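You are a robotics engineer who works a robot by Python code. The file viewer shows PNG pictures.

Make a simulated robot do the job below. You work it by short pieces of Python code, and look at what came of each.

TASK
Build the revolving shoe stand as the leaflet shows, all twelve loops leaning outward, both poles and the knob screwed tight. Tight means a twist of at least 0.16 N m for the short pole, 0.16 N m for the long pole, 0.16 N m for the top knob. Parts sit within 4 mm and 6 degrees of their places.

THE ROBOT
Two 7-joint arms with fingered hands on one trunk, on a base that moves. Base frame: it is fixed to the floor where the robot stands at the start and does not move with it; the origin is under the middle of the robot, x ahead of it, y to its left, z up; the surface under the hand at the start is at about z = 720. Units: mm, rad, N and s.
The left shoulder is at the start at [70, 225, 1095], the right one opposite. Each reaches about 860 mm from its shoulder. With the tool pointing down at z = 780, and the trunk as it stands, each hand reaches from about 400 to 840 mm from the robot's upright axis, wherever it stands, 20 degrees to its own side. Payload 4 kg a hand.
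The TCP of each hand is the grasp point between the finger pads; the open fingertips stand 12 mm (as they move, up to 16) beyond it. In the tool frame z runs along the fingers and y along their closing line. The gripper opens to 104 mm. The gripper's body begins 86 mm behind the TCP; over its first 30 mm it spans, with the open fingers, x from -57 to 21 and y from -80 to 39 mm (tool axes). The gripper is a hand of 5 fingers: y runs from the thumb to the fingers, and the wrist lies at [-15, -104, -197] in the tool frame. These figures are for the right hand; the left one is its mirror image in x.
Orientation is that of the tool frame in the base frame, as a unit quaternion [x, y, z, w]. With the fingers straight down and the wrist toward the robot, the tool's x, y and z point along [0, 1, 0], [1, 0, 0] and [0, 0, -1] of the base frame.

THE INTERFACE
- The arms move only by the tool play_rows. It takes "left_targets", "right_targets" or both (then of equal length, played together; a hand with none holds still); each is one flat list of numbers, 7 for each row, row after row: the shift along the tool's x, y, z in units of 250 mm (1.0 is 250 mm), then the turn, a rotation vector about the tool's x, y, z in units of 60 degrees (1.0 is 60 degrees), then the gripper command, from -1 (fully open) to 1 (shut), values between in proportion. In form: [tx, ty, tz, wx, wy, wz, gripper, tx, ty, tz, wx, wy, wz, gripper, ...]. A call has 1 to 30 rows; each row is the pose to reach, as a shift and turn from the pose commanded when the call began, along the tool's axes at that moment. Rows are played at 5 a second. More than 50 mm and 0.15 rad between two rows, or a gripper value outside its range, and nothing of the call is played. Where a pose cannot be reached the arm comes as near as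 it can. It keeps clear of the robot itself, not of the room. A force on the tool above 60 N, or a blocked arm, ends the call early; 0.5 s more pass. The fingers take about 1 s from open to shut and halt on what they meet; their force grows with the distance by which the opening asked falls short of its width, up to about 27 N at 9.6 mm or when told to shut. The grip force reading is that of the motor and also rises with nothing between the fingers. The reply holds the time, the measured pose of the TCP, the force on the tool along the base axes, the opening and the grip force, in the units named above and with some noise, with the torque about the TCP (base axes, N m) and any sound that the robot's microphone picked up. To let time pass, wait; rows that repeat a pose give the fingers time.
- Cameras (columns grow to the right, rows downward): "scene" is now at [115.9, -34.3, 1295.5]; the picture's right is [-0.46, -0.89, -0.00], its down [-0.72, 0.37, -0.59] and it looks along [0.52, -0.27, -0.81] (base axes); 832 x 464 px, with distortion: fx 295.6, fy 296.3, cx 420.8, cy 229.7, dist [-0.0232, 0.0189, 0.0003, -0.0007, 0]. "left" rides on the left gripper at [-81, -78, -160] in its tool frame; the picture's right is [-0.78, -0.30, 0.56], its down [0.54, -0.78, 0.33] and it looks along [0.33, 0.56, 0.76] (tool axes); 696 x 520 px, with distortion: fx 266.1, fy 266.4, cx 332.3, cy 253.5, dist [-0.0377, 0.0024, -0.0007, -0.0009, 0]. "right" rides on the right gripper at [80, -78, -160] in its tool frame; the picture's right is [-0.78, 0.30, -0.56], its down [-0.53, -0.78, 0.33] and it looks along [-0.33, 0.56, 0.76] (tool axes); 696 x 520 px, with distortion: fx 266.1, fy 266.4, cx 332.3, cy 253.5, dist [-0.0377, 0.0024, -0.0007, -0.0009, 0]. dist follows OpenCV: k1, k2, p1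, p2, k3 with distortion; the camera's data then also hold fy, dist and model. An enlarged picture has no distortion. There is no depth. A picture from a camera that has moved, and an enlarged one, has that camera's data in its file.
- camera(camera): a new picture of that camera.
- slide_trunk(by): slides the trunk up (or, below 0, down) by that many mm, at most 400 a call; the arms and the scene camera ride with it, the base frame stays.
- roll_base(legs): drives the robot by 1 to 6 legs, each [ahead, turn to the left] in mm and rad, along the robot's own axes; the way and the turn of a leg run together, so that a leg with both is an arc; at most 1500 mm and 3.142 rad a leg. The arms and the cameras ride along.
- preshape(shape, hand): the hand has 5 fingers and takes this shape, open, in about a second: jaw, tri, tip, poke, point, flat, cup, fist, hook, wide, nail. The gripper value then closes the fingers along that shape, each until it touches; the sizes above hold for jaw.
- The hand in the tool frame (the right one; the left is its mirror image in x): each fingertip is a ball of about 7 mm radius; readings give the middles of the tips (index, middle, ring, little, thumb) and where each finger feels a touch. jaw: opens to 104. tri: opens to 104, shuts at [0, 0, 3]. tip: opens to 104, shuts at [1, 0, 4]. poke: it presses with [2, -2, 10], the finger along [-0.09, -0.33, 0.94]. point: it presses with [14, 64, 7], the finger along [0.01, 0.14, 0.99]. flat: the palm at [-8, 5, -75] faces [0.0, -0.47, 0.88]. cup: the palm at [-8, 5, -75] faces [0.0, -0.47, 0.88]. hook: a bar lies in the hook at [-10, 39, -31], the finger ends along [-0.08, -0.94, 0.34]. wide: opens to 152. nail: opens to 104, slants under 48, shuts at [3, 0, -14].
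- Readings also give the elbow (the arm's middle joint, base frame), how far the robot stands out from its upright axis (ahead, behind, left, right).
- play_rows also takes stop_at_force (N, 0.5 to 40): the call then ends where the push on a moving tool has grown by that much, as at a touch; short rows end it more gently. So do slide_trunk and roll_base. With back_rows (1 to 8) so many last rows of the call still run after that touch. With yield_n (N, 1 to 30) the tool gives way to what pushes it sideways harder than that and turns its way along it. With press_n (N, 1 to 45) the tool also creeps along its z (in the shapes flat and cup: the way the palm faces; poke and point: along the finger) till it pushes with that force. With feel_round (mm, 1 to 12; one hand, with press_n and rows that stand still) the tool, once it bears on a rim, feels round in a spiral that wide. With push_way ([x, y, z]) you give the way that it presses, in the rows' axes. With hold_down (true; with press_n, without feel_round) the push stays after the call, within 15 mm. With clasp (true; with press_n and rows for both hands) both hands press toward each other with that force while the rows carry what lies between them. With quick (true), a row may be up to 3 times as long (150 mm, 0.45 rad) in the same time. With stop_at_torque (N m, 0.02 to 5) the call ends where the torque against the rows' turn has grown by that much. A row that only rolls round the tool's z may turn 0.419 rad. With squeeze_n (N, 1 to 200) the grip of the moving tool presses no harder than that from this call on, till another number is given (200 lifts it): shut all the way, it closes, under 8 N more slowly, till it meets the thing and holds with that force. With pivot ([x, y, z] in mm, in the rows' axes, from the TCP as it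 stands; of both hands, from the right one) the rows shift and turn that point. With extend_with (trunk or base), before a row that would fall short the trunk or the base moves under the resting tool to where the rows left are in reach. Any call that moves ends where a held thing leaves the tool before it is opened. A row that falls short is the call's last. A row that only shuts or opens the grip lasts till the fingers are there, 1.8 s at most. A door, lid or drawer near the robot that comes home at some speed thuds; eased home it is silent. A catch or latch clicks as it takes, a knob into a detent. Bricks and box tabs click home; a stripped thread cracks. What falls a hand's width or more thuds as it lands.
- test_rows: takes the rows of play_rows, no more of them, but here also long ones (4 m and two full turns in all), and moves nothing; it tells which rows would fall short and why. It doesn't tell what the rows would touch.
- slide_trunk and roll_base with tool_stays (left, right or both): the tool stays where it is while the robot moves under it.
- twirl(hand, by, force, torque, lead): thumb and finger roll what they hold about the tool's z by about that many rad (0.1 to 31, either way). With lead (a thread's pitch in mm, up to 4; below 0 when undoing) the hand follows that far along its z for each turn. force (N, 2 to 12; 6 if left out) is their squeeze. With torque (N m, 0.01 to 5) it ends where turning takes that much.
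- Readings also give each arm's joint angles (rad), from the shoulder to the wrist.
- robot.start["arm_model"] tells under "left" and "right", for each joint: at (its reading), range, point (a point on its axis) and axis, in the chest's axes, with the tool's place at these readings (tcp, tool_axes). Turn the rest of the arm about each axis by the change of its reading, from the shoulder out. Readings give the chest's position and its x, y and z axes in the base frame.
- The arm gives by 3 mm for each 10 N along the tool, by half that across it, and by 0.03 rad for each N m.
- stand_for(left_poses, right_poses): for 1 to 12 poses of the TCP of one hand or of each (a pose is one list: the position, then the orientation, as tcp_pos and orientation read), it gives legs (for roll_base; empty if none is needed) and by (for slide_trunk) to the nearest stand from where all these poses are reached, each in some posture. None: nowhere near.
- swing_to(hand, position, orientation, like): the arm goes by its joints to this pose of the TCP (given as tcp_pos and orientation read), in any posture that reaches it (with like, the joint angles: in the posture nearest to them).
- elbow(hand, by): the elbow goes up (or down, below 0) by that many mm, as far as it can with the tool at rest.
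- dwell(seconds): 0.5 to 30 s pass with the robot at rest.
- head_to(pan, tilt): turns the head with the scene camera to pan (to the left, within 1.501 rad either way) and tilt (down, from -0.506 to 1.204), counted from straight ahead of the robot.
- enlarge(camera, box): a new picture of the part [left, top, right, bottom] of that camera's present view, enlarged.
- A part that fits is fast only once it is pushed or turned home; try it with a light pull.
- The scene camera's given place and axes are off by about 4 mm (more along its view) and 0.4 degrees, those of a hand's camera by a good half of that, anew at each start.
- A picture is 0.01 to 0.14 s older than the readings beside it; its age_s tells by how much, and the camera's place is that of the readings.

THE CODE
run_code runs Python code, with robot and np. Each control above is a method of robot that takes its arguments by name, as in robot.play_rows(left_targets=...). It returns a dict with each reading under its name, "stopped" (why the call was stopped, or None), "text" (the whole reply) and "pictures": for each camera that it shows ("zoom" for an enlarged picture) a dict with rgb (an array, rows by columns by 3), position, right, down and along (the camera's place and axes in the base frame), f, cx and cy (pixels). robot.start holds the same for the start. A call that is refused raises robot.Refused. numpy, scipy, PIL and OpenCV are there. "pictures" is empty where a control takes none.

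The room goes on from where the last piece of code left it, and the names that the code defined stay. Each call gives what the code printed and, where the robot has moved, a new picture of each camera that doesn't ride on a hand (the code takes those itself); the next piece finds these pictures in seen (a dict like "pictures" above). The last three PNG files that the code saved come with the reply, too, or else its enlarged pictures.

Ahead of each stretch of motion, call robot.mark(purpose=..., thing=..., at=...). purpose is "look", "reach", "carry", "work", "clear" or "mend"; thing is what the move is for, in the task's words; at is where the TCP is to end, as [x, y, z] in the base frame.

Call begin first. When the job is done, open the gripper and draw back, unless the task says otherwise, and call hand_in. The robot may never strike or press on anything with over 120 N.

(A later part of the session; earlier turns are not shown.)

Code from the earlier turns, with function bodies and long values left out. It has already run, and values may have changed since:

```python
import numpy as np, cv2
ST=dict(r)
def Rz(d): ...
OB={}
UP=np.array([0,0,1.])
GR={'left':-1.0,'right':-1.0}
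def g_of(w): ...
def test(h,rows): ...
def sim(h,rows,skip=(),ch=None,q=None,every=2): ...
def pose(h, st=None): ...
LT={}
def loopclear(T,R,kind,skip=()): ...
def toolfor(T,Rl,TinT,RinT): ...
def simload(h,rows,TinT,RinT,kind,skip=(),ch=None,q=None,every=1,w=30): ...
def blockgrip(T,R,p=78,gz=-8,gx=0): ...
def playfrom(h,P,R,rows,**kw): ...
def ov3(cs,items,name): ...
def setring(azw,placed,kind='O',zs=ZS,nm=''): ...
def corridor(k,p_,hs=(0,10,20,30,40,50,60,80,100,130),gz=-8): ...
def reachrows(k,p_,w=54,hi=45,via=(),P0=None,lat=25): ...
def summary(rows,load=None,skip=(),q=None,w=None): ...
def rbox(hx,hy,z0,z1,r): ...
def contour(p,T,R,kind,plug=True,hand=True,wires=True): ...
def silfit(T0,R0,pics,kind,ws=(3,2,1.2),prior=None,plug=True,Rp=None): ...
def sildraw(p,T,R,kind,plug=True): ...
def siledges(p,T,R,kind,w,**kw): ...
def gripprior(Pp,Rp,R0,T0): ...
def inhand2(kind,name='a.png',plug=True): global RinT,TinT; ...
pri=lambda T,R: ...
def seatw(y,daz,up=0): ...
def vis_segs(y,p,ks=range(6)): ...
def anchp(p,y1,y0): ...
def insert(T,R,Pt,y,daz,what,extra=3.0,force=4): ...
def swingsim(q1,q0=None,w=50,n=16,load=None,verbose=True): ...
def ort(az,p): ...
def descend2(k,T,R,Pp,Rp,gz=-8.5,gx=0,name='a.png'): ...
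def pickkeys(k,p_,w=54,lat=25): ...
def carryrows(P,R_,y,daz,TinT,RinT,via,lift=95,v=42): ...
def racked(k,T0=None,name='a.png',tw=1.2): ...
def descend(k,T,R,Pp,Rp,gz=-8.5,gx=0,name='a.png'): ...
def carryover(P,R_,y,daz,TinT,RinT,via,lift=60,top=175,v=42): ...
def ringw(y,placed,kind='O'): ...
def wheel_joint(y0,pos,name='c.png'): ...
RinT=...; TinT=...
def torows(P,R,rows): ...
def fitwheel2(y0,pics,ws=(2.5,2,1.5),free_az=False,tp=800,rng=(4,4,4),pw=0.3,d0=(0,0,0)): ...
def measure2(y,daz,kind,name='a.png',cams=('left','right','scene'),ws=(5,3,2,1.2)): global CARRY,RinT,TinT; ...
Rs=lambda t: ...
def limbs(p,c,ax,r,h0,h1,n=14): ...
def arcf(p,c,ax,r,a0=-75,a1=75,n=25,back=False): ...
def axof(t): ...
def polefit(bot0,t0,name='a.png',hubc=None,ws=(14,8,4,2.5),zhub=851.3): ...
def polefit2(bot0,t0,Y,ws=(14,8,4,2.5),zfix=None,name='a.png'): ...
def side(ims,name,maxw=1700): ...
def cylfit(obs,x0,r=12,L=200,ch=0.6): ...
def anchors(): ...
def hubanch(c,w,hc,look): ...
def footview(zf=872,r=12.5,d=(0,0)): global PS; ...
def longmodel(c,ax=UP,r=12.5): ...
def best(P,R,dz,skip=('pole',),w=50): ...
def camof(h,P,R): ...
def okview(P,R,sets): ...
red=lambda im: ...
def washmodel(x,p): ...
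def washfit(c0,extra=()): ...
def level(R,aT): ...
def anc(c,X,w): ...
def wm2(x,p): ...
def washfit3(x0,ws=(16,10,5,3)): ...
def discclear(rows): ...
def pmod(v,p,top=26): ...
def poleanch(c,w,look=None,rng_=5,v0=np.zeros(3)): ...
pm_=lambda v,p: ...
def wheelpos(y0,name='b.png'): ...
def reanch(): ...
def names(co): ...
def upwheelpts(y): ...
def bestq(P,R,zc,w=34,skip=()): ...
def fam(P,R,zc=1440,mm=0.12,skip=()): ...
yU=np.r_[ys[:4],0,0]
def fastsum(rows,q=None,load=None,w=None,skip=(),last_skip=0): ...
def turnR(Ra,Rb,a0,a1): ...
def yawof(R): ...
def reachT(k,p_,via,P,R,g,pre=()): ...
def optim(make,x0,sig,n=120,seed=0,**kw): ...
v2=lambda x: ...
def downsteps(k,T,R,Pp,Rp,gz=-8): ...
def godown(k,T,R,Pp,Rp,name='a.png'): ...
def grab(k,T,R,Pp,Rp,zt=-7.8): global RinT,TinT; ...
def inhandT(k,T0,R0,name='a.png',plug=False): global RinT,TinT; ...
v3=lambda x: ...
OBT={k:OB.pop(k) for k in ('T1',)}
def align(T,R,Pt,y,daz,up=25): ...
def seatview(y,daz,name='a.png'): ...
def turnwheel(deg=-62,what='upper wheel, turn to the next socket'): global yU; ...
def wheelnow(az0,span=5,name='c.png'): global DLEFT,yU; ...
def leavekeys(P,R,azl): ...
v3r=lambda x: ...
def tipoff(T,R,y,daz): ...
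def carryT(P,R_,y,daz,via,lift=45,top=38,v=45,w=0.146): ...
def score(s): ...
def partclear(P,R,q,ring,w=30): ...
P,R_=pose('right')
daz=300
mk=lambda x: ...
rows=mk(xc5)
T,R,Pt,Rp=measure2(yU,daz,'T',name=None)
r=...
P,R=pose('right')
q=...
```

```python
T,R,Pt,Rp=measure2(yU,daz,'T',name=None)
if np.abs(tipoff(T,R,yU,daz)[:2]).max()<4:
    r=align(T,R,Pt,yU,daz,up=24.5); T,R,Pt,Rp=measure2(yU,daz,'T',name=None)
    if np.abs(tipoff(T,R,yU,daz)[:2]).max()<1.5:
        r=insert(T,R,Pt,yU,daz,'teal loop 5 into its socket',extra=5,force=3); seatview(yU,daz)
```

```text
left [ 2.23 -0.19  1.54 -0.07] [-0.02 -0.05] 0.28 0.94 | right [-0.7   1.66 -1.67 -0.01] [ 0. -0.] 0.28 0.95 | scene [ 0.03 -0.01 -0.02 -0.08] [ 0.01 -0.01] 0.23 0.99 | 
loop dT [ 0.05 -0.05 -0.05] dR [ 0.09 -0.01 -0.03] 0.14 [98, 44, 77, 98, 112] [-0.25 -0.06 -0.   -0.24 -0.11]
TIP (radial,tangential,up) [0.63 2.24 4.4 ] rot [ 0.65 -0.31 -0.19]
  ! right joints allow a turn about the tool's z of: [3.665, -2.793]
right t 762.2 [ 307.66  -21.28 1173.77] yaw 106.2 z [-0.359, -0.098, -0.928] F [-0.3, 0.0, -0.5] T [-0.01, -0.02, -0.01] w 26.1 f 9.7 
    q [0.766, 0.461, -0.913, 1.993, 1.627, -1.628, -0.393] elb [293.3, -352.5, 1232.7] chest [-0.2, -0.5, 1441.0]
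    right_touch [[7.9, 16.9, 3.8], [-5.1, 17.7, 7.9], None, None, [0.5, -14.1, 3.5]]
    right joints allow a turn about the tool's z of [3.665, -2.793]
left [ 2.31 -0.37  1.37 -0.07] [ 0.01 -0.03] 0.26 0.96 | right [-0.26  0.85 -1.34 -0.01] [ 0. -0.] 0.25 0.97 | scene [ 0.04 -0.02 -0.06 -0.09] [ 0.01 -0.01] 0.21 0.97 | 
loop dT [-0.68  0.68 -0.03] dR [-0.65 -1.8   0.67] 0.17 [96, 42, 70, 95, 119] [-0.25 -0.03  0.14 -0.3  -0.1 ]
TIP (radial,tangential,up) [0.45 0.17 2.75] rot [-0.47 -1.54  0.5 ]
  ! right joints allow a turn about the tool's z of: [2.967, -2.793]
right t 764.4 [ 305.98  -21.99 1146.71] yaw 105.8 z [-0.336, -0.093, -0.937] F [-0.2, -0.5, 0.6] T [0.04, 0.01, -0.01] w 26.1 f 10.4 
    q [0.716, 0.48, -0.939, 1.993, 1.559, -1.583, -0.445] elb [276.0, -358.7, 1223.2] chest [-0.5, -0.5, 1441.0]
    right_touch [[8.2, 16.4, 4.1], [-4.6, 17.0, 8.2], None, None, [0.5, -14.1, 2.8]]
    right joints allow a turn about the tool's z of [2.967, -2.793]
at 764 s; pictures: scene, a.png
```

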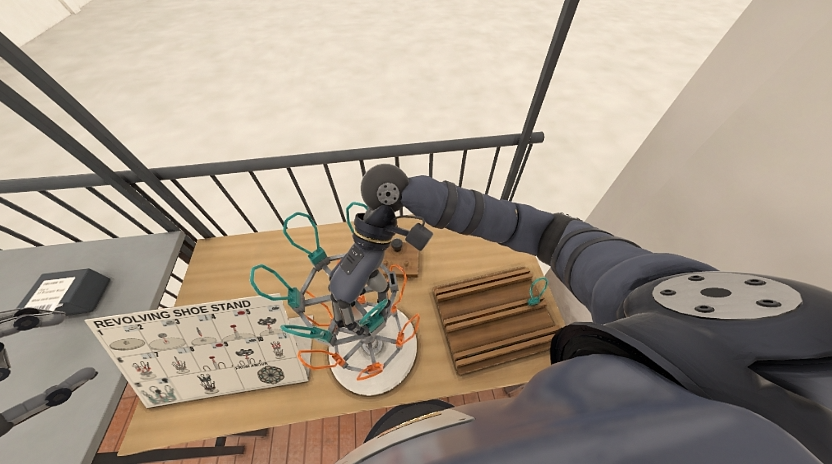

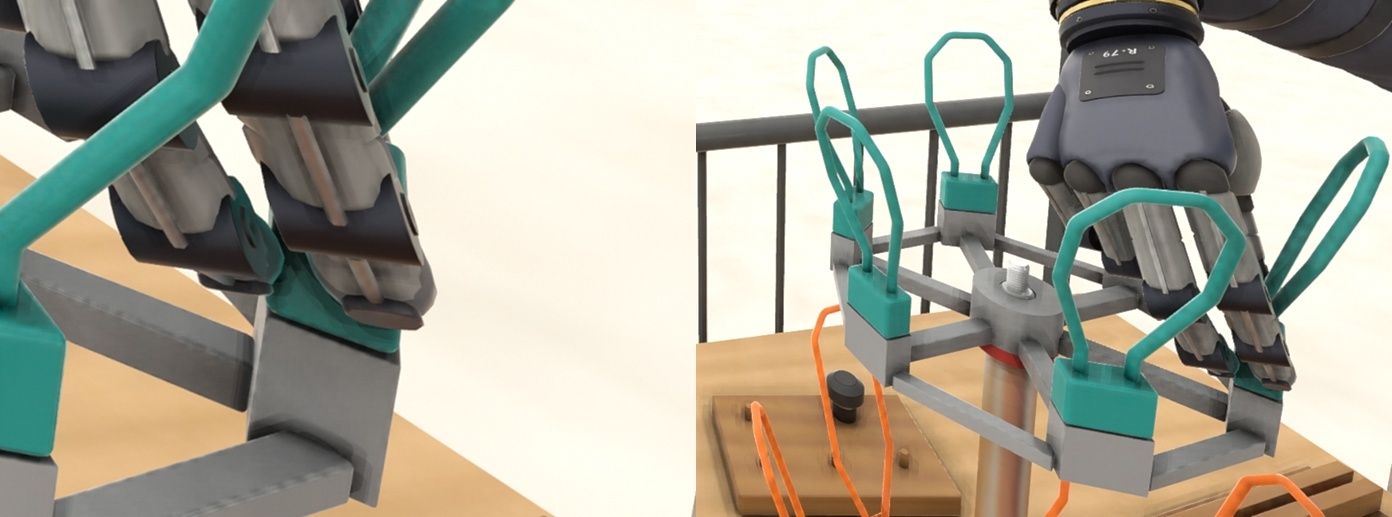

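```python
placedU=[60,120,180,240,300]; FULL=[1,2,3,4,5]
P,R=pose('right'); q=np.array(ST['right_joint angles']); mn=99
for a in (0,-15,-30,-45,-62):
    c_=np.r_[yU[:2],0]; q,o=partclear(c_+Rz(a)@(P-c_),Rz(a)@R,q,ringw(yU+np.r_[0,0,0,a,0,0],[60,120,180,240],'T')); print(a,o); mn=min(mn,o['fore'],o['wrist'])
if mn>=20 and turnwheel(-60.5):
    wheelnow(yU[3]-59)
    P,R=pose('right'); azl=yU[3]+300; k='T6'; pk=66
    mk=lambda x:reachT(k,pk,v3r(x),P,R,GR['right'],pre=leavekeys(P,R,azl))
    xr6=optim(mk,[390,-110,1300,0.1,470,-200,1150,0.37,370,-380,980,0.78],[22,22,22,.08]*3,n=220,last_skip=4,first_skip=3)
    rows=mk(xr6); sim('right',rows,every=1); Pg,Rg=blockgrip(*LT[k],p=pk); t_=test('right',rows+[(Pg+UP*20,Rg,0),(Pg,Rg,0)])
```

```text
0 {'wrist': 51, 'body': 50, 'thumb': 85, 'finger': 31, 'cam': 123, 'fore': 65, 'elbz': 1223}
-15 {'wrist': 49, 'body': 50, 'thumb': 85, 'finger': 32, 'cam': 121, 'fore': 64, 'elbz': 1213}
-30 {'wrist': 48, 'body': 49, 'thumb': 84, 'finger': 32, 'cam': 120, 'fore': 61, 'elbz': 1203}
-45 {'wrist': 46, 'body': 47, 'thumb': 82, 'finger': 32, 'cam': 118, 'fore': 55, 'elbz': 1190}
-62 {'wrist': 45, 'body': 46, 'thumb': 81, 'finger': 33, 'cam': 117, 'fore': 41, 'elbz': 1172}
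{'pen': 0.0, 'L': 87, 'n': 11, 'err': np.float64(0.0), 'marg': 0.23, 'hand': (29, 'pole', 'finger', 0), 'load': (999,), 'dq': np.float64(0.12), 'q': array([ 0.5 ,  0.37, -0.97,  2.29,  0.66, -1.42,  0.66]), 'elb': array([ 232., -327., 1171.])}
every row is in reach
right fingertips at the last pose, as now bent (base frame): [[328.0, 87.0, 1145.0], [338.0, 74.0, 1139.0], [350.0, 30.0, 1199.0], [357.0, 20.0, 1199.0], [306.0, 53.0, 1143.0]]
  ! right joints allow a turn about the tool's z of: [0.873, -3.84]
right t 768.1 [ 318.88   66.61 1145.96] yaw 45.1 z [-0.245, 0.249, -0.937] F [0.0, -0.9, 0.1] T [0.0, -0.02, -0.02] w 34.5 f 0.1 
    q [0.489, 0.365, -0.969, 2.285, 0.654, -1.421, 0.661] elb [229.8, -326.9, 1170.6] chest [-0.4, -0.5, 1441.0]
    right joints allow a turn about the tool's z of [0.873, -3.84]
wheel [ 386.3    10.43 1126.3  -158.85] tilt [1.08 0.03] left [ 1.51 -2.64 -0.46] 0.24 0.96
[434.94, -94.4, 1323.77, 0.09, 483.95, -243.75, 1119.85, 0.41, 335.13, -396.14, 955.7, 0.9] {'pen': 0.03, 'L': 940, 'n': 28, 'err': np.float64(0.0), 'marg': 0.18, 'hand': (43, 'ringU', 'finger', 8), 'load': (999,), 'dq': np.float64(0.15), 'q': array([-0.47,  0.18,  0.26,  1.55, -0.53, -0.85,  2.06]), 'elb': array([ -56., -289., 1143.])} 38
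0 [ 323.   63. 1160.] e0 [ 0.52  0.36 -0.95  2.3   0.69 -1.45  0.67] [ 239. -324. 1174.] [(5, 'ringU', 'thumb'), (23, 'wheelU', 'thumb')]
1 [ 334.   54. 1185.] e0 [ 0.58  0.36 -0.89  2.31  0.77 -1.51  0.68] [ 255. -324. 1185.] [(17, 'ringU', 'thumb'), (49, 'wheelU', 'thumb')]
2 [ 353.   29. 1214.] e0 [ 0.63  0.4  -0.79  2.33  0.88 -1.56  0.69] [ 268. -338. 1200.] [(50, 'ringU', 'finger'), (55, 'pole', 'finger')]
3 [ 372.   -1. 1240.] e0 [ 0.68  0.45 -0.68  2.33  0.99 -1.6   0.7 ] [ 275. -355. 1215.] [(58, 'ringU', 'finger'), (74, 'pole', 'finger')]
4 [ 392.  -30. 1266.] e0 [ 0.73  0.5  -0.58  2.31  1.09 -1.63  0.7 ] [ 282. -372. 1232.] [(46, 'ringU', 'thumb'), (107, 'pole', 'finger')]
5 [ 412.  -59. 1292.] e0 [ 0.77  0.55 -0.49  2.28  1.17 -1.67  0.69] [ 287. -387. 1249.] [(44, 'ringU', 'thumb'), (145, 'pole', 'finger')]
6 [ 428.  -88. 1304.] e0 [ 0.78  0.61 -0.43  2.25  1.21 -1.67  0.69] [ 281. -403. 1258.] [(46, 'ringU', 'finger'), (161, 'wheelU', 'finger')]
7 [ 441. -114. 1293.] e0 [ 0.71  0.67 -0.37  2.25  1.17 -1.64  0.7 ] [ 261. -421. 1254.] [(45, 'ringU', 'finger'), (146, 'wall', 'upper')]
8 [ 450. -140. 1262.] e0 [ 0.57  0.73 -0.33  2.28  1.08 -1.57  0.73] [ 226. -439. 1242.] [(43, 'ringU', 'finger'), (120, 'wall', 'upper')]
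9 [ 458. -165. 1228.] e0 [ 0.42  0.78 -0.29  2.28  0.96 -1.48  0.77] [ 190. -452. 1232.] [(60, 'ringU', 'thumb'), (99, 'wall', 'upper')]
10 [ 466. -190. 1194.] e0 [ 0.28  0.81 -0.25  2.27  0.84 -1.39  0.82] [ 158. -458. 1224.] [(84, 'wall', 'upper'), (87, 'ringU', 'thumb')]
11 [ 473. -214. 1161.] e0 [ 0.16  0.81 -0.21  2.25  0.72 -1.31  0.88] [ 130. -459. 1216.] [(76, 'wall', 'upper'), (102, 'ringU', 'cam')]
12 [ 473. -236. 1132.] e0 [ 0.04  0.79 -0.17  2.23  0.59 -1.26  0.96] [ 105. -456. 1208.] [(73, 'wall', 'upper'), (93, 'ringU', 'cam')]
13 [ 467. -256. 1107.] e0 [-0.07  0.76 -0.14  2.23  0.46 -1.23  1.06] [  79. -450. 1200.] [(72, 'wall', 'upper'), (91, 'ringU', 'cam')]
14 [ 454. -274. 1087.] e0 [-0.17  0.72 -0.1   2.24  0.33 -1.22  1.16] [  51. -441. 1192.] [(74, 'wall', 'upper'), (92, 'ringU', 'cam')]
15 [ 438. -291. 1069.] e0 [-0.27  0.67 -0.06  2.26  0.2  -1.21  1.25] [  24. -428. 1185.] [(80, 'wall', 'upper'), (94, 'ringU', 'cam')]
16 [ 421. -308. 1051.] e0 [-0.36  0.6  -0.03  2.26  0.07 -1.21  1.34] [  -2. -411. 1179.] [(89, 'wall', 'upper'), (100, 'ringU', 'cam')]
17 [ 405. -324. 1033.] e0 [-0.42  0.53 -0.    2.25 -0.04 -1.21  1.42] [ -25. -392. 1173.] [(103, 'wall', 'upper'), (111, 'ringU', 'cam')]
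18 [ 389. -341. 1015.] e0 [-0.47  0.45  0.02  2.22 -0.15 -1.2   1.5 ] [ -44. -371. 1168.] [(118, 'wall', 'upper'), (124, 'ringU', 'cam')]
19 [ 373. -358.  997.] e0 [-0.51  0.38  0.05  2.19 -0.24 -1.19  1.59] [ -58. -350. 1164.] [(135, 'wall', 'upper'), (141, 'T6', 'finger')]
20 [ 356. -375.  979.] e0 [-0.53  0.31  0.08  2.15 -0.32 -1.19  1.67] [ -69. -328. 1161.] [(111, 'T6', 'finger'), (153, 'wall', 'upper')]
21 [ 339. -393.  961.] e0 [-0.55  0.26  0.11  2.1  -0.38 -1.18  1.75] [ -77. -312. 1159.] [(83, 'T6', 'finger'), (167, 'wall', 'upper')]
22 [ 319. -421.  946.] e0 [-0.59  0.25  0.17  2.05 -0.38 -1.13  1.8 ] [ -88. -311. 1165.] [(57, 'T6', 'finger'), (157, 'wall', 'body')]
23 [ 297. -454.  930.] e0 [-0.63  0.26  0.24  1.99 -0.34 -1.05  1.84] [ -98. -317. 1174.] [(46, 'T6', 'finger'), (122, 'wall', 'finger')]
24 [ 287. -476.  897.] e0 [-0.59  0.23  0.27  1.86 -0.39 -0.99  1.91] [ -89. -307. 1165.] [(28, 'T6', 'finger'), (100, 'wall', 'finger')]
25 [ 284. -486.  862.] e0 [-0.52  0.19  0.27  1.71 -0.46 -0.94  1.99] [ -72. -295. 1152.] [(20, 'T6', 'finger'), (85, 'railM', 'finger')]
26 [ 284. -487.  837.] e0 [-0.49  0.18  0.27  1.61 -0.5  -0.88  2.03] [ -61. -291. 1146.] [(14, 'T6', 'finger'), (60, 'railM', 'finger')]
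27 [ 284. -487.  824.] e0 [-0.47  0.18  0.26  1.55 -0.53 -0.85  2.06] [ -56. -289. 1143.] [(13, 'T6', 'finger'), (48, 'railM', 'finger')]
every row is in reach
right fingertips at the last pose, as now bent (base frame): [[311.0, -515.0, 779.0], [294.0, -513.0, 772.0], [260.0, -477.0, 820.0], [247.0, -474.0, 821.0], [309.0, -466.0, 777.0]]
at 768 s; pictures: scene, c.png
```

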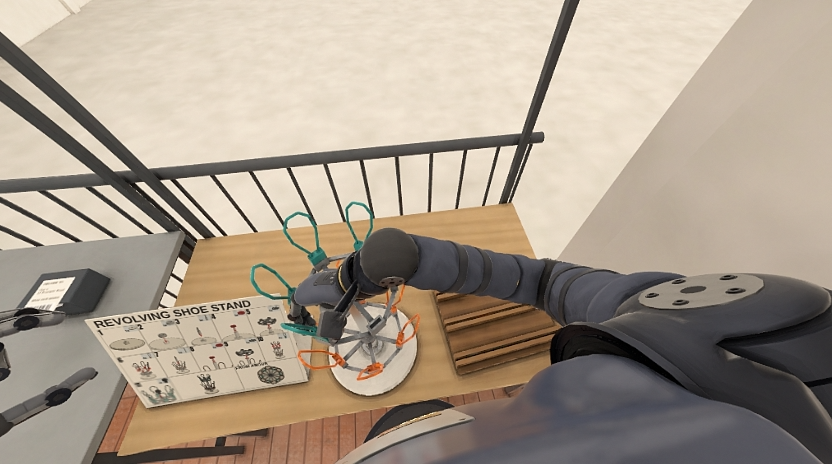

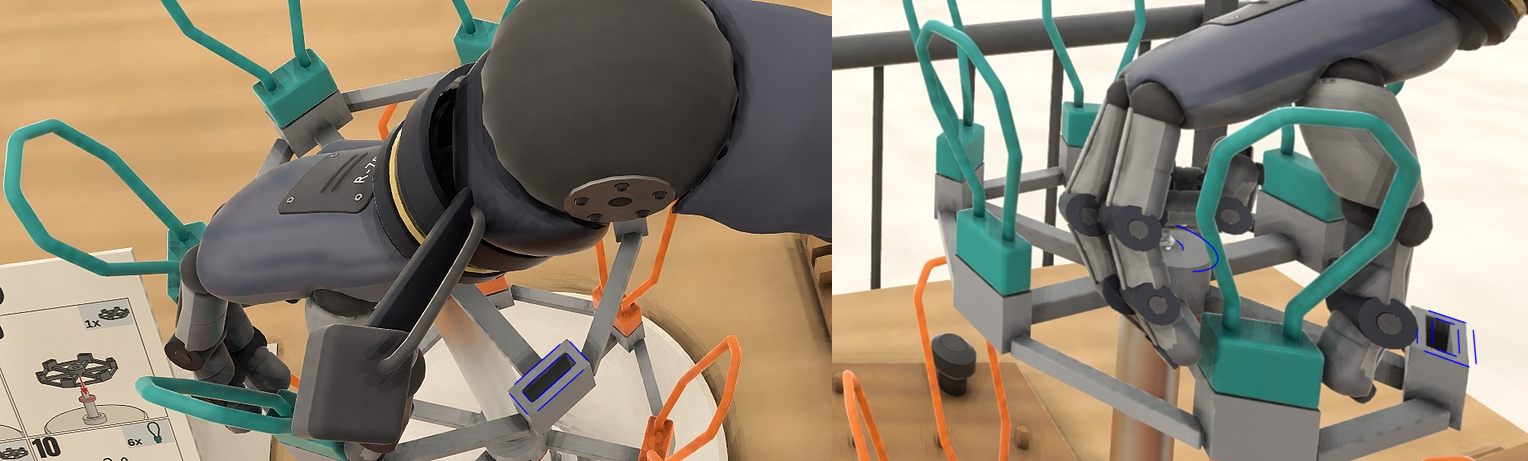

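```python
robot.mark(purpose='reach',thing='teal loop 6',at=[float(v) for v in Pg])
DLEFT=np.array([2.1,-0.2,1.6])
r=playfrom('right',P,R,[(P,R,g_of(42))]+rows); T,R,Pp,Rp=racked(k,name=None); wheelnow(yU[3],span=3)
if not r['stopped']:
    o=godown(k,T,R,Pp,Rp)
    if o: T,R,Pp,Rp=o
```

```text
! right joints allow a turn about the tool's z of: [3.491, -0.873]
right t 774.6 [ 288.5  -490.11  824.78] yaw -98.6 z [0.4, -0.054, -0.915] F [-0.1, 0.3, 0.0] T [0.03, -0.01, 0.01] w 53.6 f 0.0 
    q [-0.464, 0.209, 0.241, 1.546, -0.508, -0.862, 2.079] elb [-53.5, -300.8, 1147.6] chest [-0.0, -0.4, 1441.1]
    right joints allow a turn about the tool's z of [3.491, -0.873]
dT [ 0.14 -2.41 -0.07] dR [ 0.1  -0.09 -0.66] 0.22 [147, 134] [-0.08  0.14] 
tips [[-4.5, -34.9, 41.6], [-19.7, -35.2, 33.6], [-13.1, 34.4, 37.9]]
wheel [ 386.71   10.39 1126.3  -158.58] tilt [0.28 0.  ] left [ 2.2  -0.23  1.66] 0.23 0.98
d [ 12.4  -1.  -45.5] clear [np.float64(6.9), np.float64(7.8), np.float64(6.8), np.float64(3.4), np.float64(2.0)]
  ! right joints allow a turn about the tool's z of: [3.316, -1.222]
right t 777.0 [ 299.57 -489.54  778.69] yaw -98.7 z [0.4, -0.054, -0.915] F [-0.8, 0.4, 0.8] T [-0.02, 0.01, -0.02] w 40.3 f 0.1 
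    q [-0.358, 0.215, 0.197, 1.318, -0.606, -0.766, 2.197] elb [-22.4, -300.0, 1131.5] chest [-0.3, -0.5, 1440.7]
    right joints allow a turn about the tool's z of [3.316, -1.222]
dT [ 0.82 -0.7  -1.11] dR [-0.01 -0.09 -0.63] 0.15 [137, 115] [-0.14  0.22] 
tips [[6.1, -25.4, -4.7], [-9.6, -26.8, -11.8], [-2.9, 29.2, -6.5]]
at 777 s; pictures: scene, c.png, a.png
```

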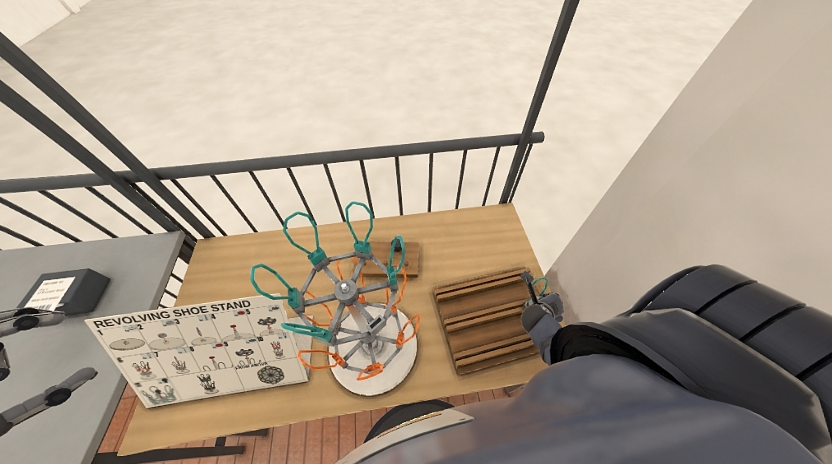

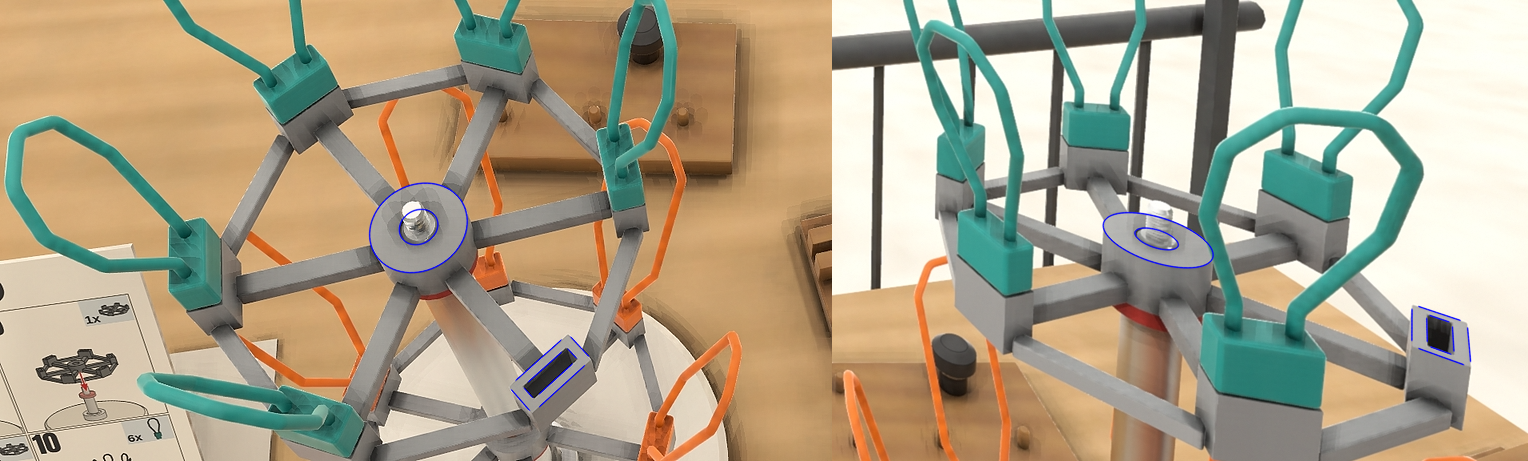

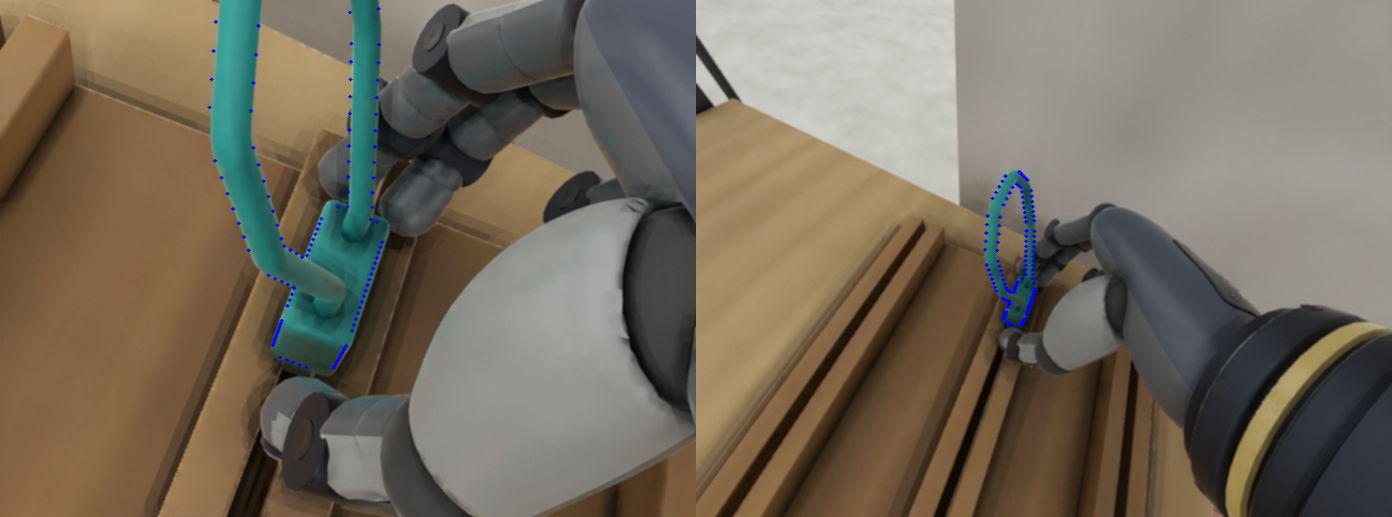

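```python
T,R,Pp,Rp=grab(k,T+R[:,0]*0.9,R,Pp,Rp,zt=-8.5)
OBT[k]=OB.pop(k); P,R_=pose('right'); daz=360
mk=lambda x,top=38:carryT(P,R_,yU,daz,v3(x),top=top)
Pq,Rq=toolfor(*seatw(yU,daz),TinT,RinT)
for h in (0,20,35,50,70,100): print(h,partclear(Pq+UP*h,Rq,np.array([0.75,0.46,-0.93,1.99,1.6,-1.6,-0.4]),OB['ringU'],w=28)[1],loopclear(Pq+UP*h+Rq@TinT,Rq@RinT,'T',skip=('wheelU','pole')))
```

```text
corr [ 3.  -0.9 -0.8]
  ! right joints allow a turn about the tool's z of: [3.316, -1.222]
right t 778.3 [ 301.03 -492.96  778.73] yaw -98.6 z [0.399, -0.054, -0.915] F [-0.3, 0.9, 1.2] T [-0.01, 0.01, -0.01] w 26.4 f 10.1 
    q [-0.351, 0.218, 0.199, 1.309, -0.6, -0.766, 2.192] elb [-18.6, -298.2, 1135.1] chest [-0.3, -0.4, 1440.7]
    right_touch [[7.8, 15.3, 4.7], [-8.0, 15.7, 4.6], None, None, [0.5, -16.2, 2.6]]
    right joints allow a turn about the tool's z of [3.316, -1.222]
[[8.9, 20.2, 4.3], [-9.3, 20.6, 4.0], [-24.4, -7.1, -57.3], [-35.8, -9.0, -62.6], [0.0, -20.4, 2.5]]
dT [-1.02 -0.18  0.65] dR [-0.88  0.16  2.92] 0.2 [117, 95, 123] [-0.16  0.05 -0.  ] 
tips [[8.7, -19.8, -6.6], [-8.1, -19.4, -13.8], [1.4, 21.2, -7.8]]
0 {'wrist': 18, 'body': 34, 'thumb': 7, 'finger': 28, 'cam': 65, 'fore': 24, 'elbz': 1225} ((53, 'ringU'), 1107)
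20 {'wrist': 28, 'body': 45, 'thumb': 13, 'finger': 30, 'cam': 83, 'fore': 38, 'elbz': 1231} ((53, 'ringU'), 1127)
35 {'wrist': 39, 'body': 55, 'thumb': 18, 'finger': 33, 'cam': 97, 'fore': 49, 'elbz': 1236} ((55, 'ringU'), 1142)
50 {'wrist': 50, 'body': 64, 'thumb': 25, 'finger': 38, 'cam': 112, 'fore': 60, 'elbz': 1241} ((59, 'ringU'), 1157)
70 {'wrist': 67, 'body': 74, 'thumb': 36, 'finger': 44, 'cam': 131, 'fore': 73, 'elbz': 1249} ((59, 'ringU'), 1177)
100 {'wrist': 94, 'body': 92, 'thumb': 53, 'finger': 54, 'cam': 160, 'fore': 91, 'elbz': 1261} ((64, 'ringU'), 1207)
at 778 s; pictures: scene, a.png
```

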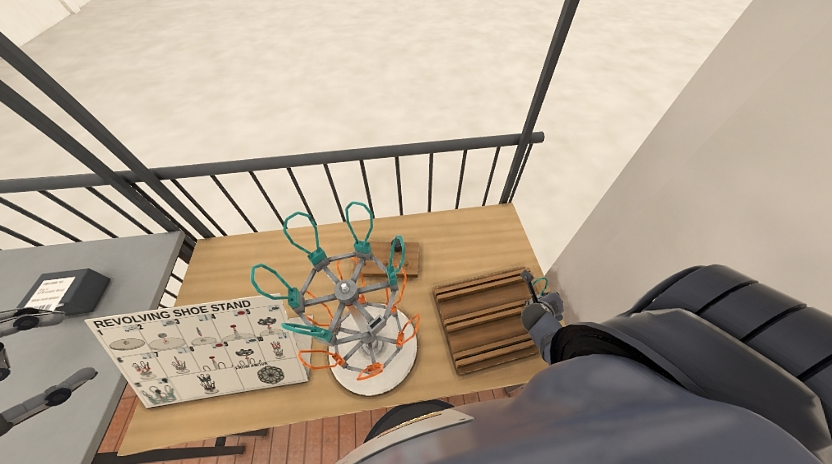

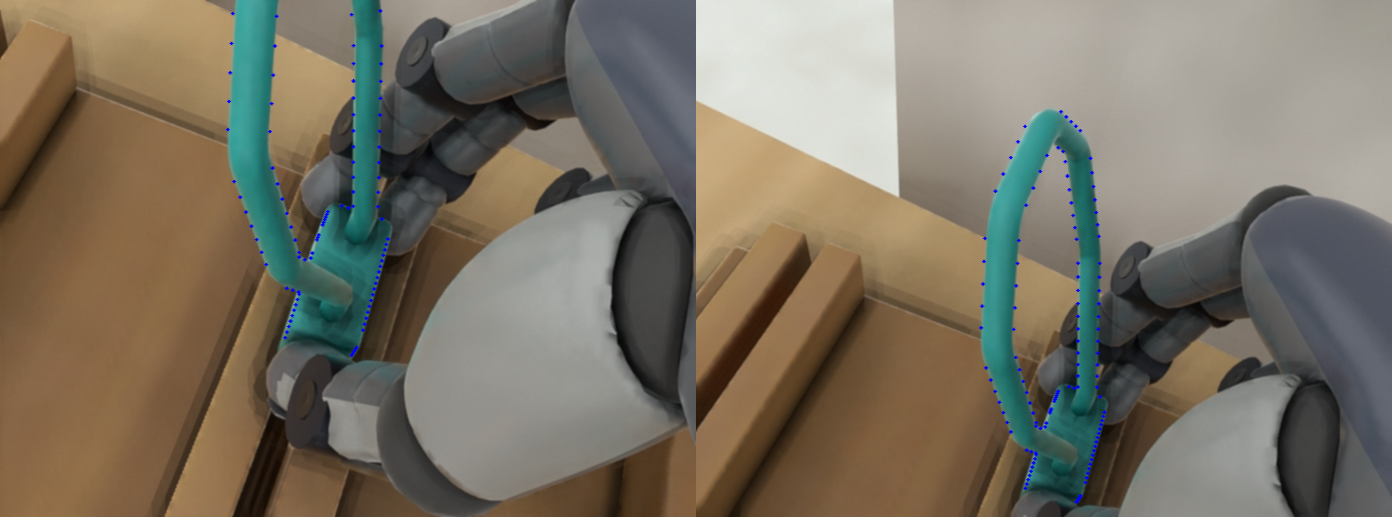

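```python
mk=lambda x:carryT(P,R_,yU,daz,v3(x),top=75)
def score(s): return min(s['hand'][0],38)/38*2.5+min(s['load'][0],36)/36*2.5-s['pen']*0.7-s['err']*0.3-s['n']*0.04-max(0,s['n']-29)*0.15-s['L']*0.003-max(0,s['dq']-0.24)*4
xc6=optim(mk,[370,-380,960,0.14,470,-200,1170,0.47,380,-120,1320,0.84],[18,18,18,.05]*3,n=260,load=(TinT,RinT,'T'),w=28,skip=('railM',),last_skip=3,first_skip=2)
rows=mk(xc6); q=simload('right',rows,TinT,RinT,'T',every=1,w=28,skip=('railM',)); t_=test('right',rows)
```

```text
[399.83, -432.78, 938.91, 0.12, 472.1, -202.29, 1155.08, 0.44, 345.7, -139.35, 1343.29, 0.78] {'pen': 0.0, 'L': 942, 'n': 30, 'err': np.float64(0.1), 'marg': 0.22, 'hand': (40, 'wall', 'upper', 16), 'load': (36, 'ringU', 19), 'dq': np.float64(0.17), 'q': array([ 0.77,  0.41, -0.9 ,  1.96,  1.64, -1.72, -0.38]), 'elb': array([ 297., -340., 1227.])} 67
0 [ 301. -493.  794.] e0 [-0.38  0.23  0.2   1.38 -0.56 -0.81  2.16] [ -27. -303. 1136.] (55, 'railT', 'finger') ((74, 'railT'), 756)
1 [ 304. -491.  822.] e0 [-0.43  0.24  0.21  1.51 -0.5  -0.88  2.09] [ -41. -308. 1142.] (83, 'railT', 'finger') ((81, 'railF'), 785)
2 [ 328. -477.  855.] e0 [-0.45  0.29  0.17  1.64 -0.42 -0.92  1.98] [ -46. -323. 1148.] (99, 'railF', 'finger') ((79, 'railF'), 818)
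3 [ 355. -460.  887.] e0 [-0.45  0.35  0.14  1.74 -0.33 -0.96  1.87] [ -43. -341. 1154.] (116, 'railF', 'finger') ((92, 'railF'), 849)
4 [ 381. -442.  918.] e0 [-0.44  0.42  0.1   1.83 -0.24 -1.    1.77] [ -36. -362. 1160.] (129, 'wall', 'upper') ((117, 'railF'), 880)
5 [ 400. -420.  947.] e0 [-0.43  0.49  0.07  1.92 -0.15 -1.03  1.68] [ -30. -382. 1169.] (111, 'wall', 'upper') ((146, 'railF'), 910)
6 [ 412. -394.  975.] e0 [-0.43  0.56  0.04  2.01 -0.07 -1.04  1.6 ] [ -24. -402. 1179.] (93, 'wall', 'upper') ((174, 'railF'), 938)
7 [ 421. -365. 1002.] e0 [-0.42  0.63  0.01  2.09  0.03 -1.06  1.52] [ -14. -421. 1190.] (77, 'wall', 'upper') ((201, 'railF'), 965)
8 [ 430. -336. 1029.] e0 [-0.38  0.71 -0.03  2.15  0.13 -1.08  1.45] [   1. -440. 1200.] (63, 'wall', 'upper') ((198, 'ring'), 992)
9 [ 439. -308. 1056.] e0 [-0.31  0.78 -0.07  2.21  0.24 -1.1   1.37] [  22. -456. 1211.] (52, 'wall', 'upper') ((171, 'ring'), 1019)
10 [ 448. -279. 1083.] e0 [-0.21  0.84 -0.13  2.24  0.36 -1.12  1.28] [  48. -470. 1220.] (46, 'wall', 'upper') ((150, 'ring'), 1046)
11 [ 457. -250. 1110.] e0 [-0.08  0.89 -0.19  2.26  0.5  -1.15  1.19] [  78. -477. 1228.] (46, 'wall', 'upper') ((126, 'ringU'), 1073)
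12 [ 462. -225. 1136.] e0 [ 0.05  0.91 -0.25  2.27  0.64 -1.17  1.09] [ 106. -482. 1237.] (48, 'wall', 'upper') ((102, 'ringU'), 1099)
13 [ 460. -206. 1161.] e0 [ 0.16  0.94 -0.29  2.27  0.79 -1.19  0.98] [ 126. -487. 1248.] (48, 'wall', 'upper') ((87, 'ringU'), 1124)
14 [ 451. -193. 1185.] e0 [ 0.24  0.97 -0.3   2.28  0.95 -1.2   0.86] [ 140. -493. 1261.] (46, 'wall', 'upper') ((79, 'ringU'), 1148)
15 [ 436. -185. 1208.] e0 [ 0.3   1.01 -0.29  2.29  1.12 -1.21  0.74] [ 148. -500. 1275.] (41, 'wall', 'upper') ((75, 'ringU'), 1171)
16 [ 421. -177. 1231.] e0 [ 0.38  1.03 -0.29  2.29  1.28 -1.25  0.62] [ 158. -504. 1286.] (40, 'wall', 'upper') ((65, 'ringU'), 1193)
17 [ 406. -169. 1254.] e0 [ 0.46  1.03 -0.3   2.29  1.43 -1.31  0.51] [ 171. -503. 1293.] (45, 'wall', 'upper') ((50, 'ringU'), 1216)
18 [ 391. -162. 1276.] e0 [ 0.56  1.01 -0.31  2.27  1.56 -1.39  0.42] [ 188. -499. 1297.] (42, 'ringU', 'finger') ((40, 'ringU'), 1239)
19 [ 375. -154. 1299.] e0 [ 0.66  0.97 -0.33  2.26  1.68 -1.47  0.35] [ 209. -491. 1301.] (51, 'ringU', 'finger') ((36, 'ringU'), 1262)
20 [ 361. -146. 1319.] e0 [ 0.76  0.91 -0.36  2.23  1.77 -1.55  0.3 ] [ 232. -479. 1304.] (62, 'ringU', 'finger') ((44, 'ringU'), 1282)
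21 [ 348. -133. 1328.] e0 [ 0.83  0.84 -0.41  2.21  1.83 -1.61  0.25] [ 254. -464. 1303.] (67, 'ringU', 'finger') ((46, 'ringU'), 1290)
22 [ 337. -115. 1323.] e0 [ 0.87  0.76 -0.47  2.2   1.85 -1.65  0.19] [ 273. -444. 1297.] (62, 'ringU', 'finger') ((41, 'ringU'), 1286)
23 [ 329.  -92. 1307.] e0 [ 0.88  0.67 -0.55  2.17  1.84 -1.67  0.11] [ 289. -420. 1285.] (56, 'ringU', 'finger') ((36, 'ringU'), 1270)
24 [ 320.  -70. 1290.] e0 [ 0.88  0.58 -0.64  2.14  1.81 -1.7   0.02] [ 302. -393. 1274.] (50, 'ringU', 'thumb') ((36, 'ringU'), 1252)
25 [ 312.  -47. 1272.] e0 [ 0.89  0.49 -0.72  2.09  1.79 -1.72 -0.07] [ 314. -365. 1265.] (50, 'ringU', 'thumb') ((47, 'ringU'), 1235)
26 [ 305.  -27. 1251.] e0 [ 0.88  0.41 -0.8   2.04  1.76 -1.74 -0.17] [ 319. -341. 1255.] (52, 'ringU', 'thumb') ((61, 'ringU'), 1213)
27 [ 304.  -23. 1218.] e0 [ 0.83  0.41 -0.85  2.    1.71 -1.74 -0.27] [ 310. -338. 1241.] (36, 'ringU', 'thumb') ((49, 'wheelU'), 1180)
28 [ 304.  -23. 1192.] e0 [ 0.79  0.41 -0.88  1.98  1.66 -1.72 -0.35] [ 301. -339. 1231.] (23, 'ringU', 'thumb') ((24, 'wheelU'), 1154)
29 [ 304.  -23. 1179.] e0 [ 0.77  0.41 -0.9   1.96  1.64 -1.72 -0.38] [ 297. -340. 1227.] (18, 'ringU', 'thumb') ((11, 'wheelU'), 1142)
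every row is in reach
right fingertips at the last pose, as now bent (base frame): [[287.0, -3.0, 1176.0], [303.0, 3.0, 1169.0], [349.0, -10.0, 1218.0], [361.0, -6.0, 1220.0], [309.0, -39.0, 1174.0]]
at 778 s; pictures: scene
```

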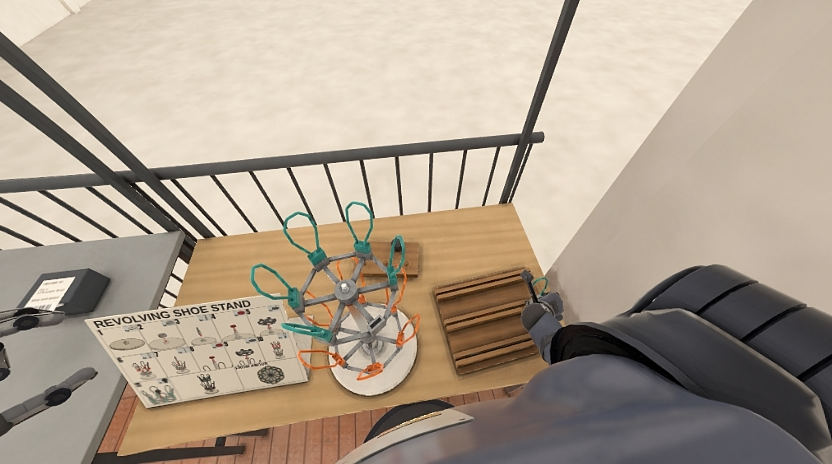

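```python
robot.mark(purpose='carry',thing='teal loop 6',at=[float(v) for v in rows[-1][0]-UP*35])
r=playfrom('right',P,R_,[(P+UP*4,R_,1),rows[0]])
if 23<ST['right_width']<30 and ST['right_finger_force']>5:
    r=playfrom('right',rows[0][0],rows[0][1],[((rows[0][0]*0.55+rows[1][0]*0.45),rows[0][1],1)]+rows[1:])
    if not r['stopped']: T,R,Pt,Rp=measure2(yU,daz,'T')
```

```text
! right joints allow a turn about the tool's z of: [3.491, -1.396]
right t 779.2 [ 301.45 -491.44  792.41] yaw -98.6 z [0.4, -0.053, -0.915] F [-0.5, -0.1, 0.3] T [-0.01, 0.05, 0.0] w 23.7 f 10.0 
    q [-0.377, 0.218, 0.206, 1.379, -0.567, -0.803, 2.154] elb [-23.1, -302.1, 1134.0] chest [-0.5, -0.4, 1440.7]
    right_touch [[8.6, 14.7, 4.2], [-7.8, 15.4, 3.8], None, None, [0.3, -15.7, 3.7]]
    right joints allow a turn about the tool's z of [3.491, -1.396]
  ! right joints allow a turn about the tool's z of: [3.665, -2.618]
right t 785.8 [ 302.31  -18.36 1175.21] yaw 109.3 z [-0.381, -0.155, -0.912] F [1.0, 0.4, -0.1] T [0.04, 0.03, 0.01] w 25.6 f 9.7 
    q [0.791, 0.421, -0.941, 1.958, 1.649, -1.677, -0.386] elb [298.5, -341.6, 1233.4] chest [-0.1, -0.3, 1441.3]
    right_touch [[8.3, 15.1, 4.1], [-7.4, 16.1, 4.2], None, None, [0.0, -16.0, 3.5]]
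    right joints allow a turn about the tool's z of [3.665, -2.618]
left [ 2.19 -0.49  1.61  0.  ] [-0.02 -0.01] 0.25 0.97 | right [ 0. -0.  0.  0.] [0. 0.] 0.0 1.0 | scene [ 0.08 -0.07  0.02 -0.01] [0. 0.] 0.22 0.98 | 
loop dT [ 0.01  1.37 -0.22] dR [ 0.55 -1.47  0.4 ] 0.2 [95, 40, 84, 93, 109] [-0.3  -0.13 -0.03 -0.11 -0.05]
TIP (radial,tangential,up) [ 1.59 -2.73  8.75] rot [ 0.77 -1.43  0.44]
at 786 s; pictures: scene, a.png, b.png
```

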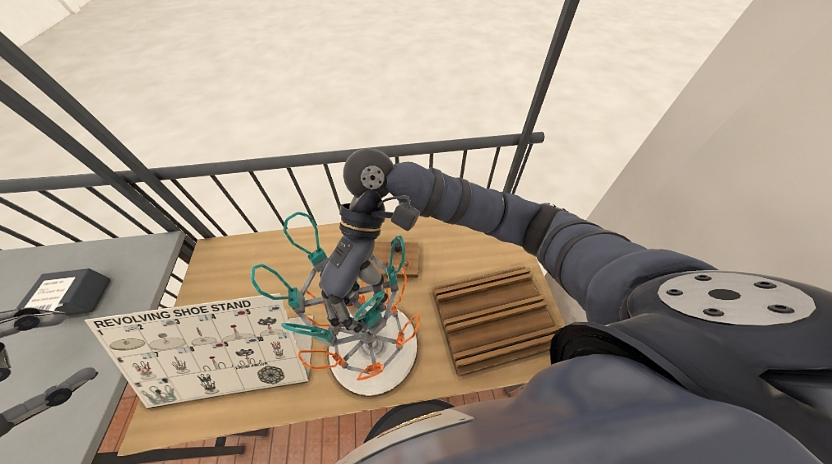

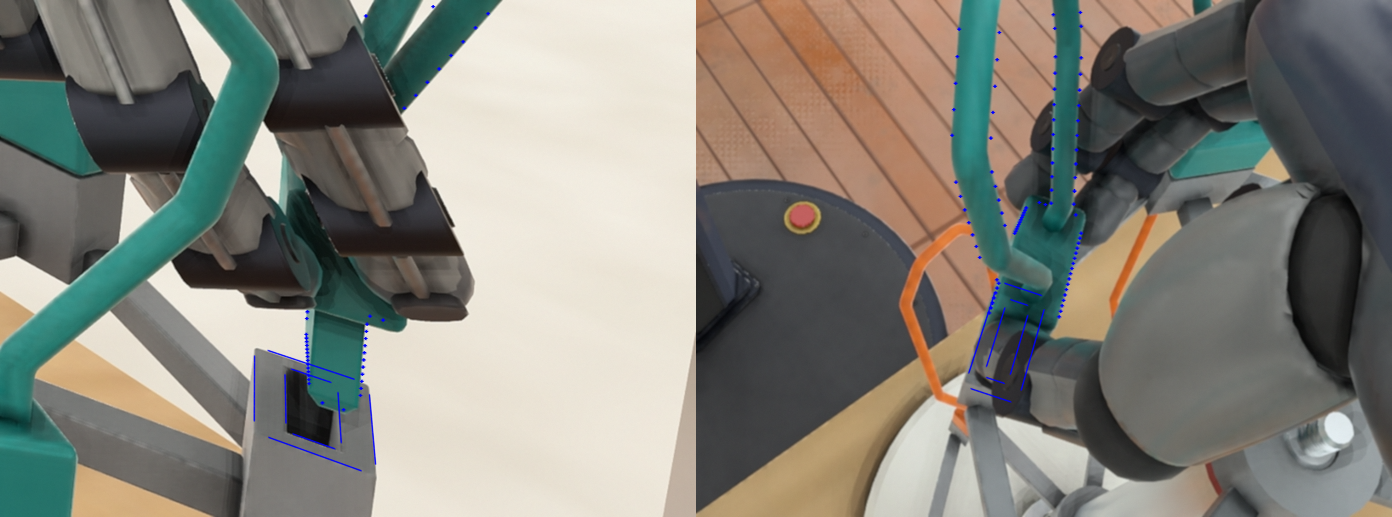

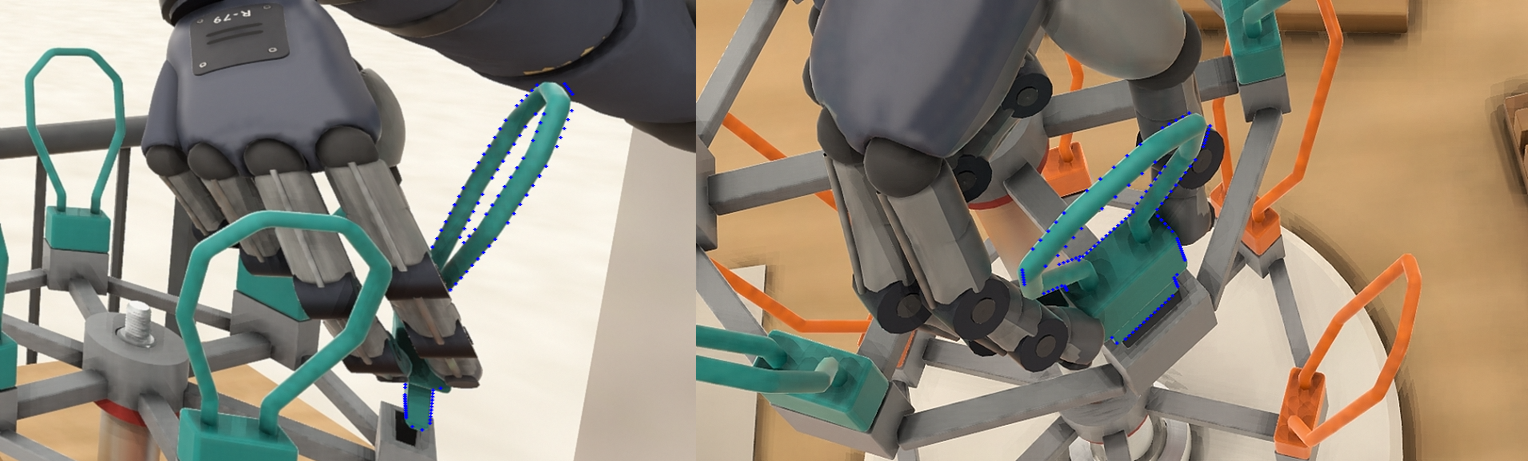

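```python
T,R,Pt,Rp=measure2(yU,daz,'T',cams=('left','scene'),name=None)
r=align(T,R,Pt,yU,daz); T,R,Pt,Rp=measure2(yU,daz,'T',cams=('left','scene'))
Rm=seatw(yU,daz)[1]@R.T; print(partclear(seatw(yU,daz)[0]+Rm@(Pt-T)-UP*3,Rm@Rp,np.array(ST['right_joint angles']),OB['ringU'],w=28)[1])
```

```text
left [ 2.19 -0.48  1.6  -0.  ] [-0.01 -0.  ] 0.26 0.97 | scene [ 0.08 -0.04 -0.   -0.03] [0. 0.] 0.07 0.98 | 
loop dT [-0.61  1.02  0.55] dR [ 0.67 -0.21 -0.31] 0.12 [97, 36, 110] [-0.29 -0.11 -0.11]
TIP (radial,tangential,up) [ 1.56 -2.25  8.01] rot [ 1.44 -1.63  0.14]
  ! right joints allow a turn about the tool's z of: [3.665, -2.793]
right t 787.1 [ 303.87  -22.7  1170.98] yaw 109.3 z [-0.366, -0.12, -0.923] F [-0.4, 0.3, -0.3] T [-0.02, 0.0, 0.05] w 25.6 f 9.8 
    q [0.768, 0.445, -0.925, 1.972, 1.644, -1.655, -0.431] elb [296.2, -346.8, 1230.3] chest [-0.1, -0.3, 1441.3]
    right_touch [[8.6, 14.7, 4.0], [-6.9, 15.7, 3.7], None, None, [0.0, -16.1, 2.7]]
    right joints allow a turn about the tool's z of [3.665, -2.793]
left [ 2.2  -0.5   1.6   0.02] [0. 0.] 0.22 0.94 | scene [ 0.03 -0.06  0.02 -0.  ] [ 0. -0.] 0.19 1.0 | 
loop dT [-0.91 -0.58  0.07] dR [ 1.22  0.01 -0.39] 0.11 [93, 35, 80] [-0.33 -0.05 -0.25]
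TIP (radial,tangential,up) [-0.23  0.86  3.6 ] rot [0.33 0.3  0.09]
{'wrist': 13, 'body': 29, 'thumb': 5, 'finger': 28, 'cam': 61, 'fore': 22, 'elbz': 1220}
at 787 s; pictures: scene, a.png, b.png
```

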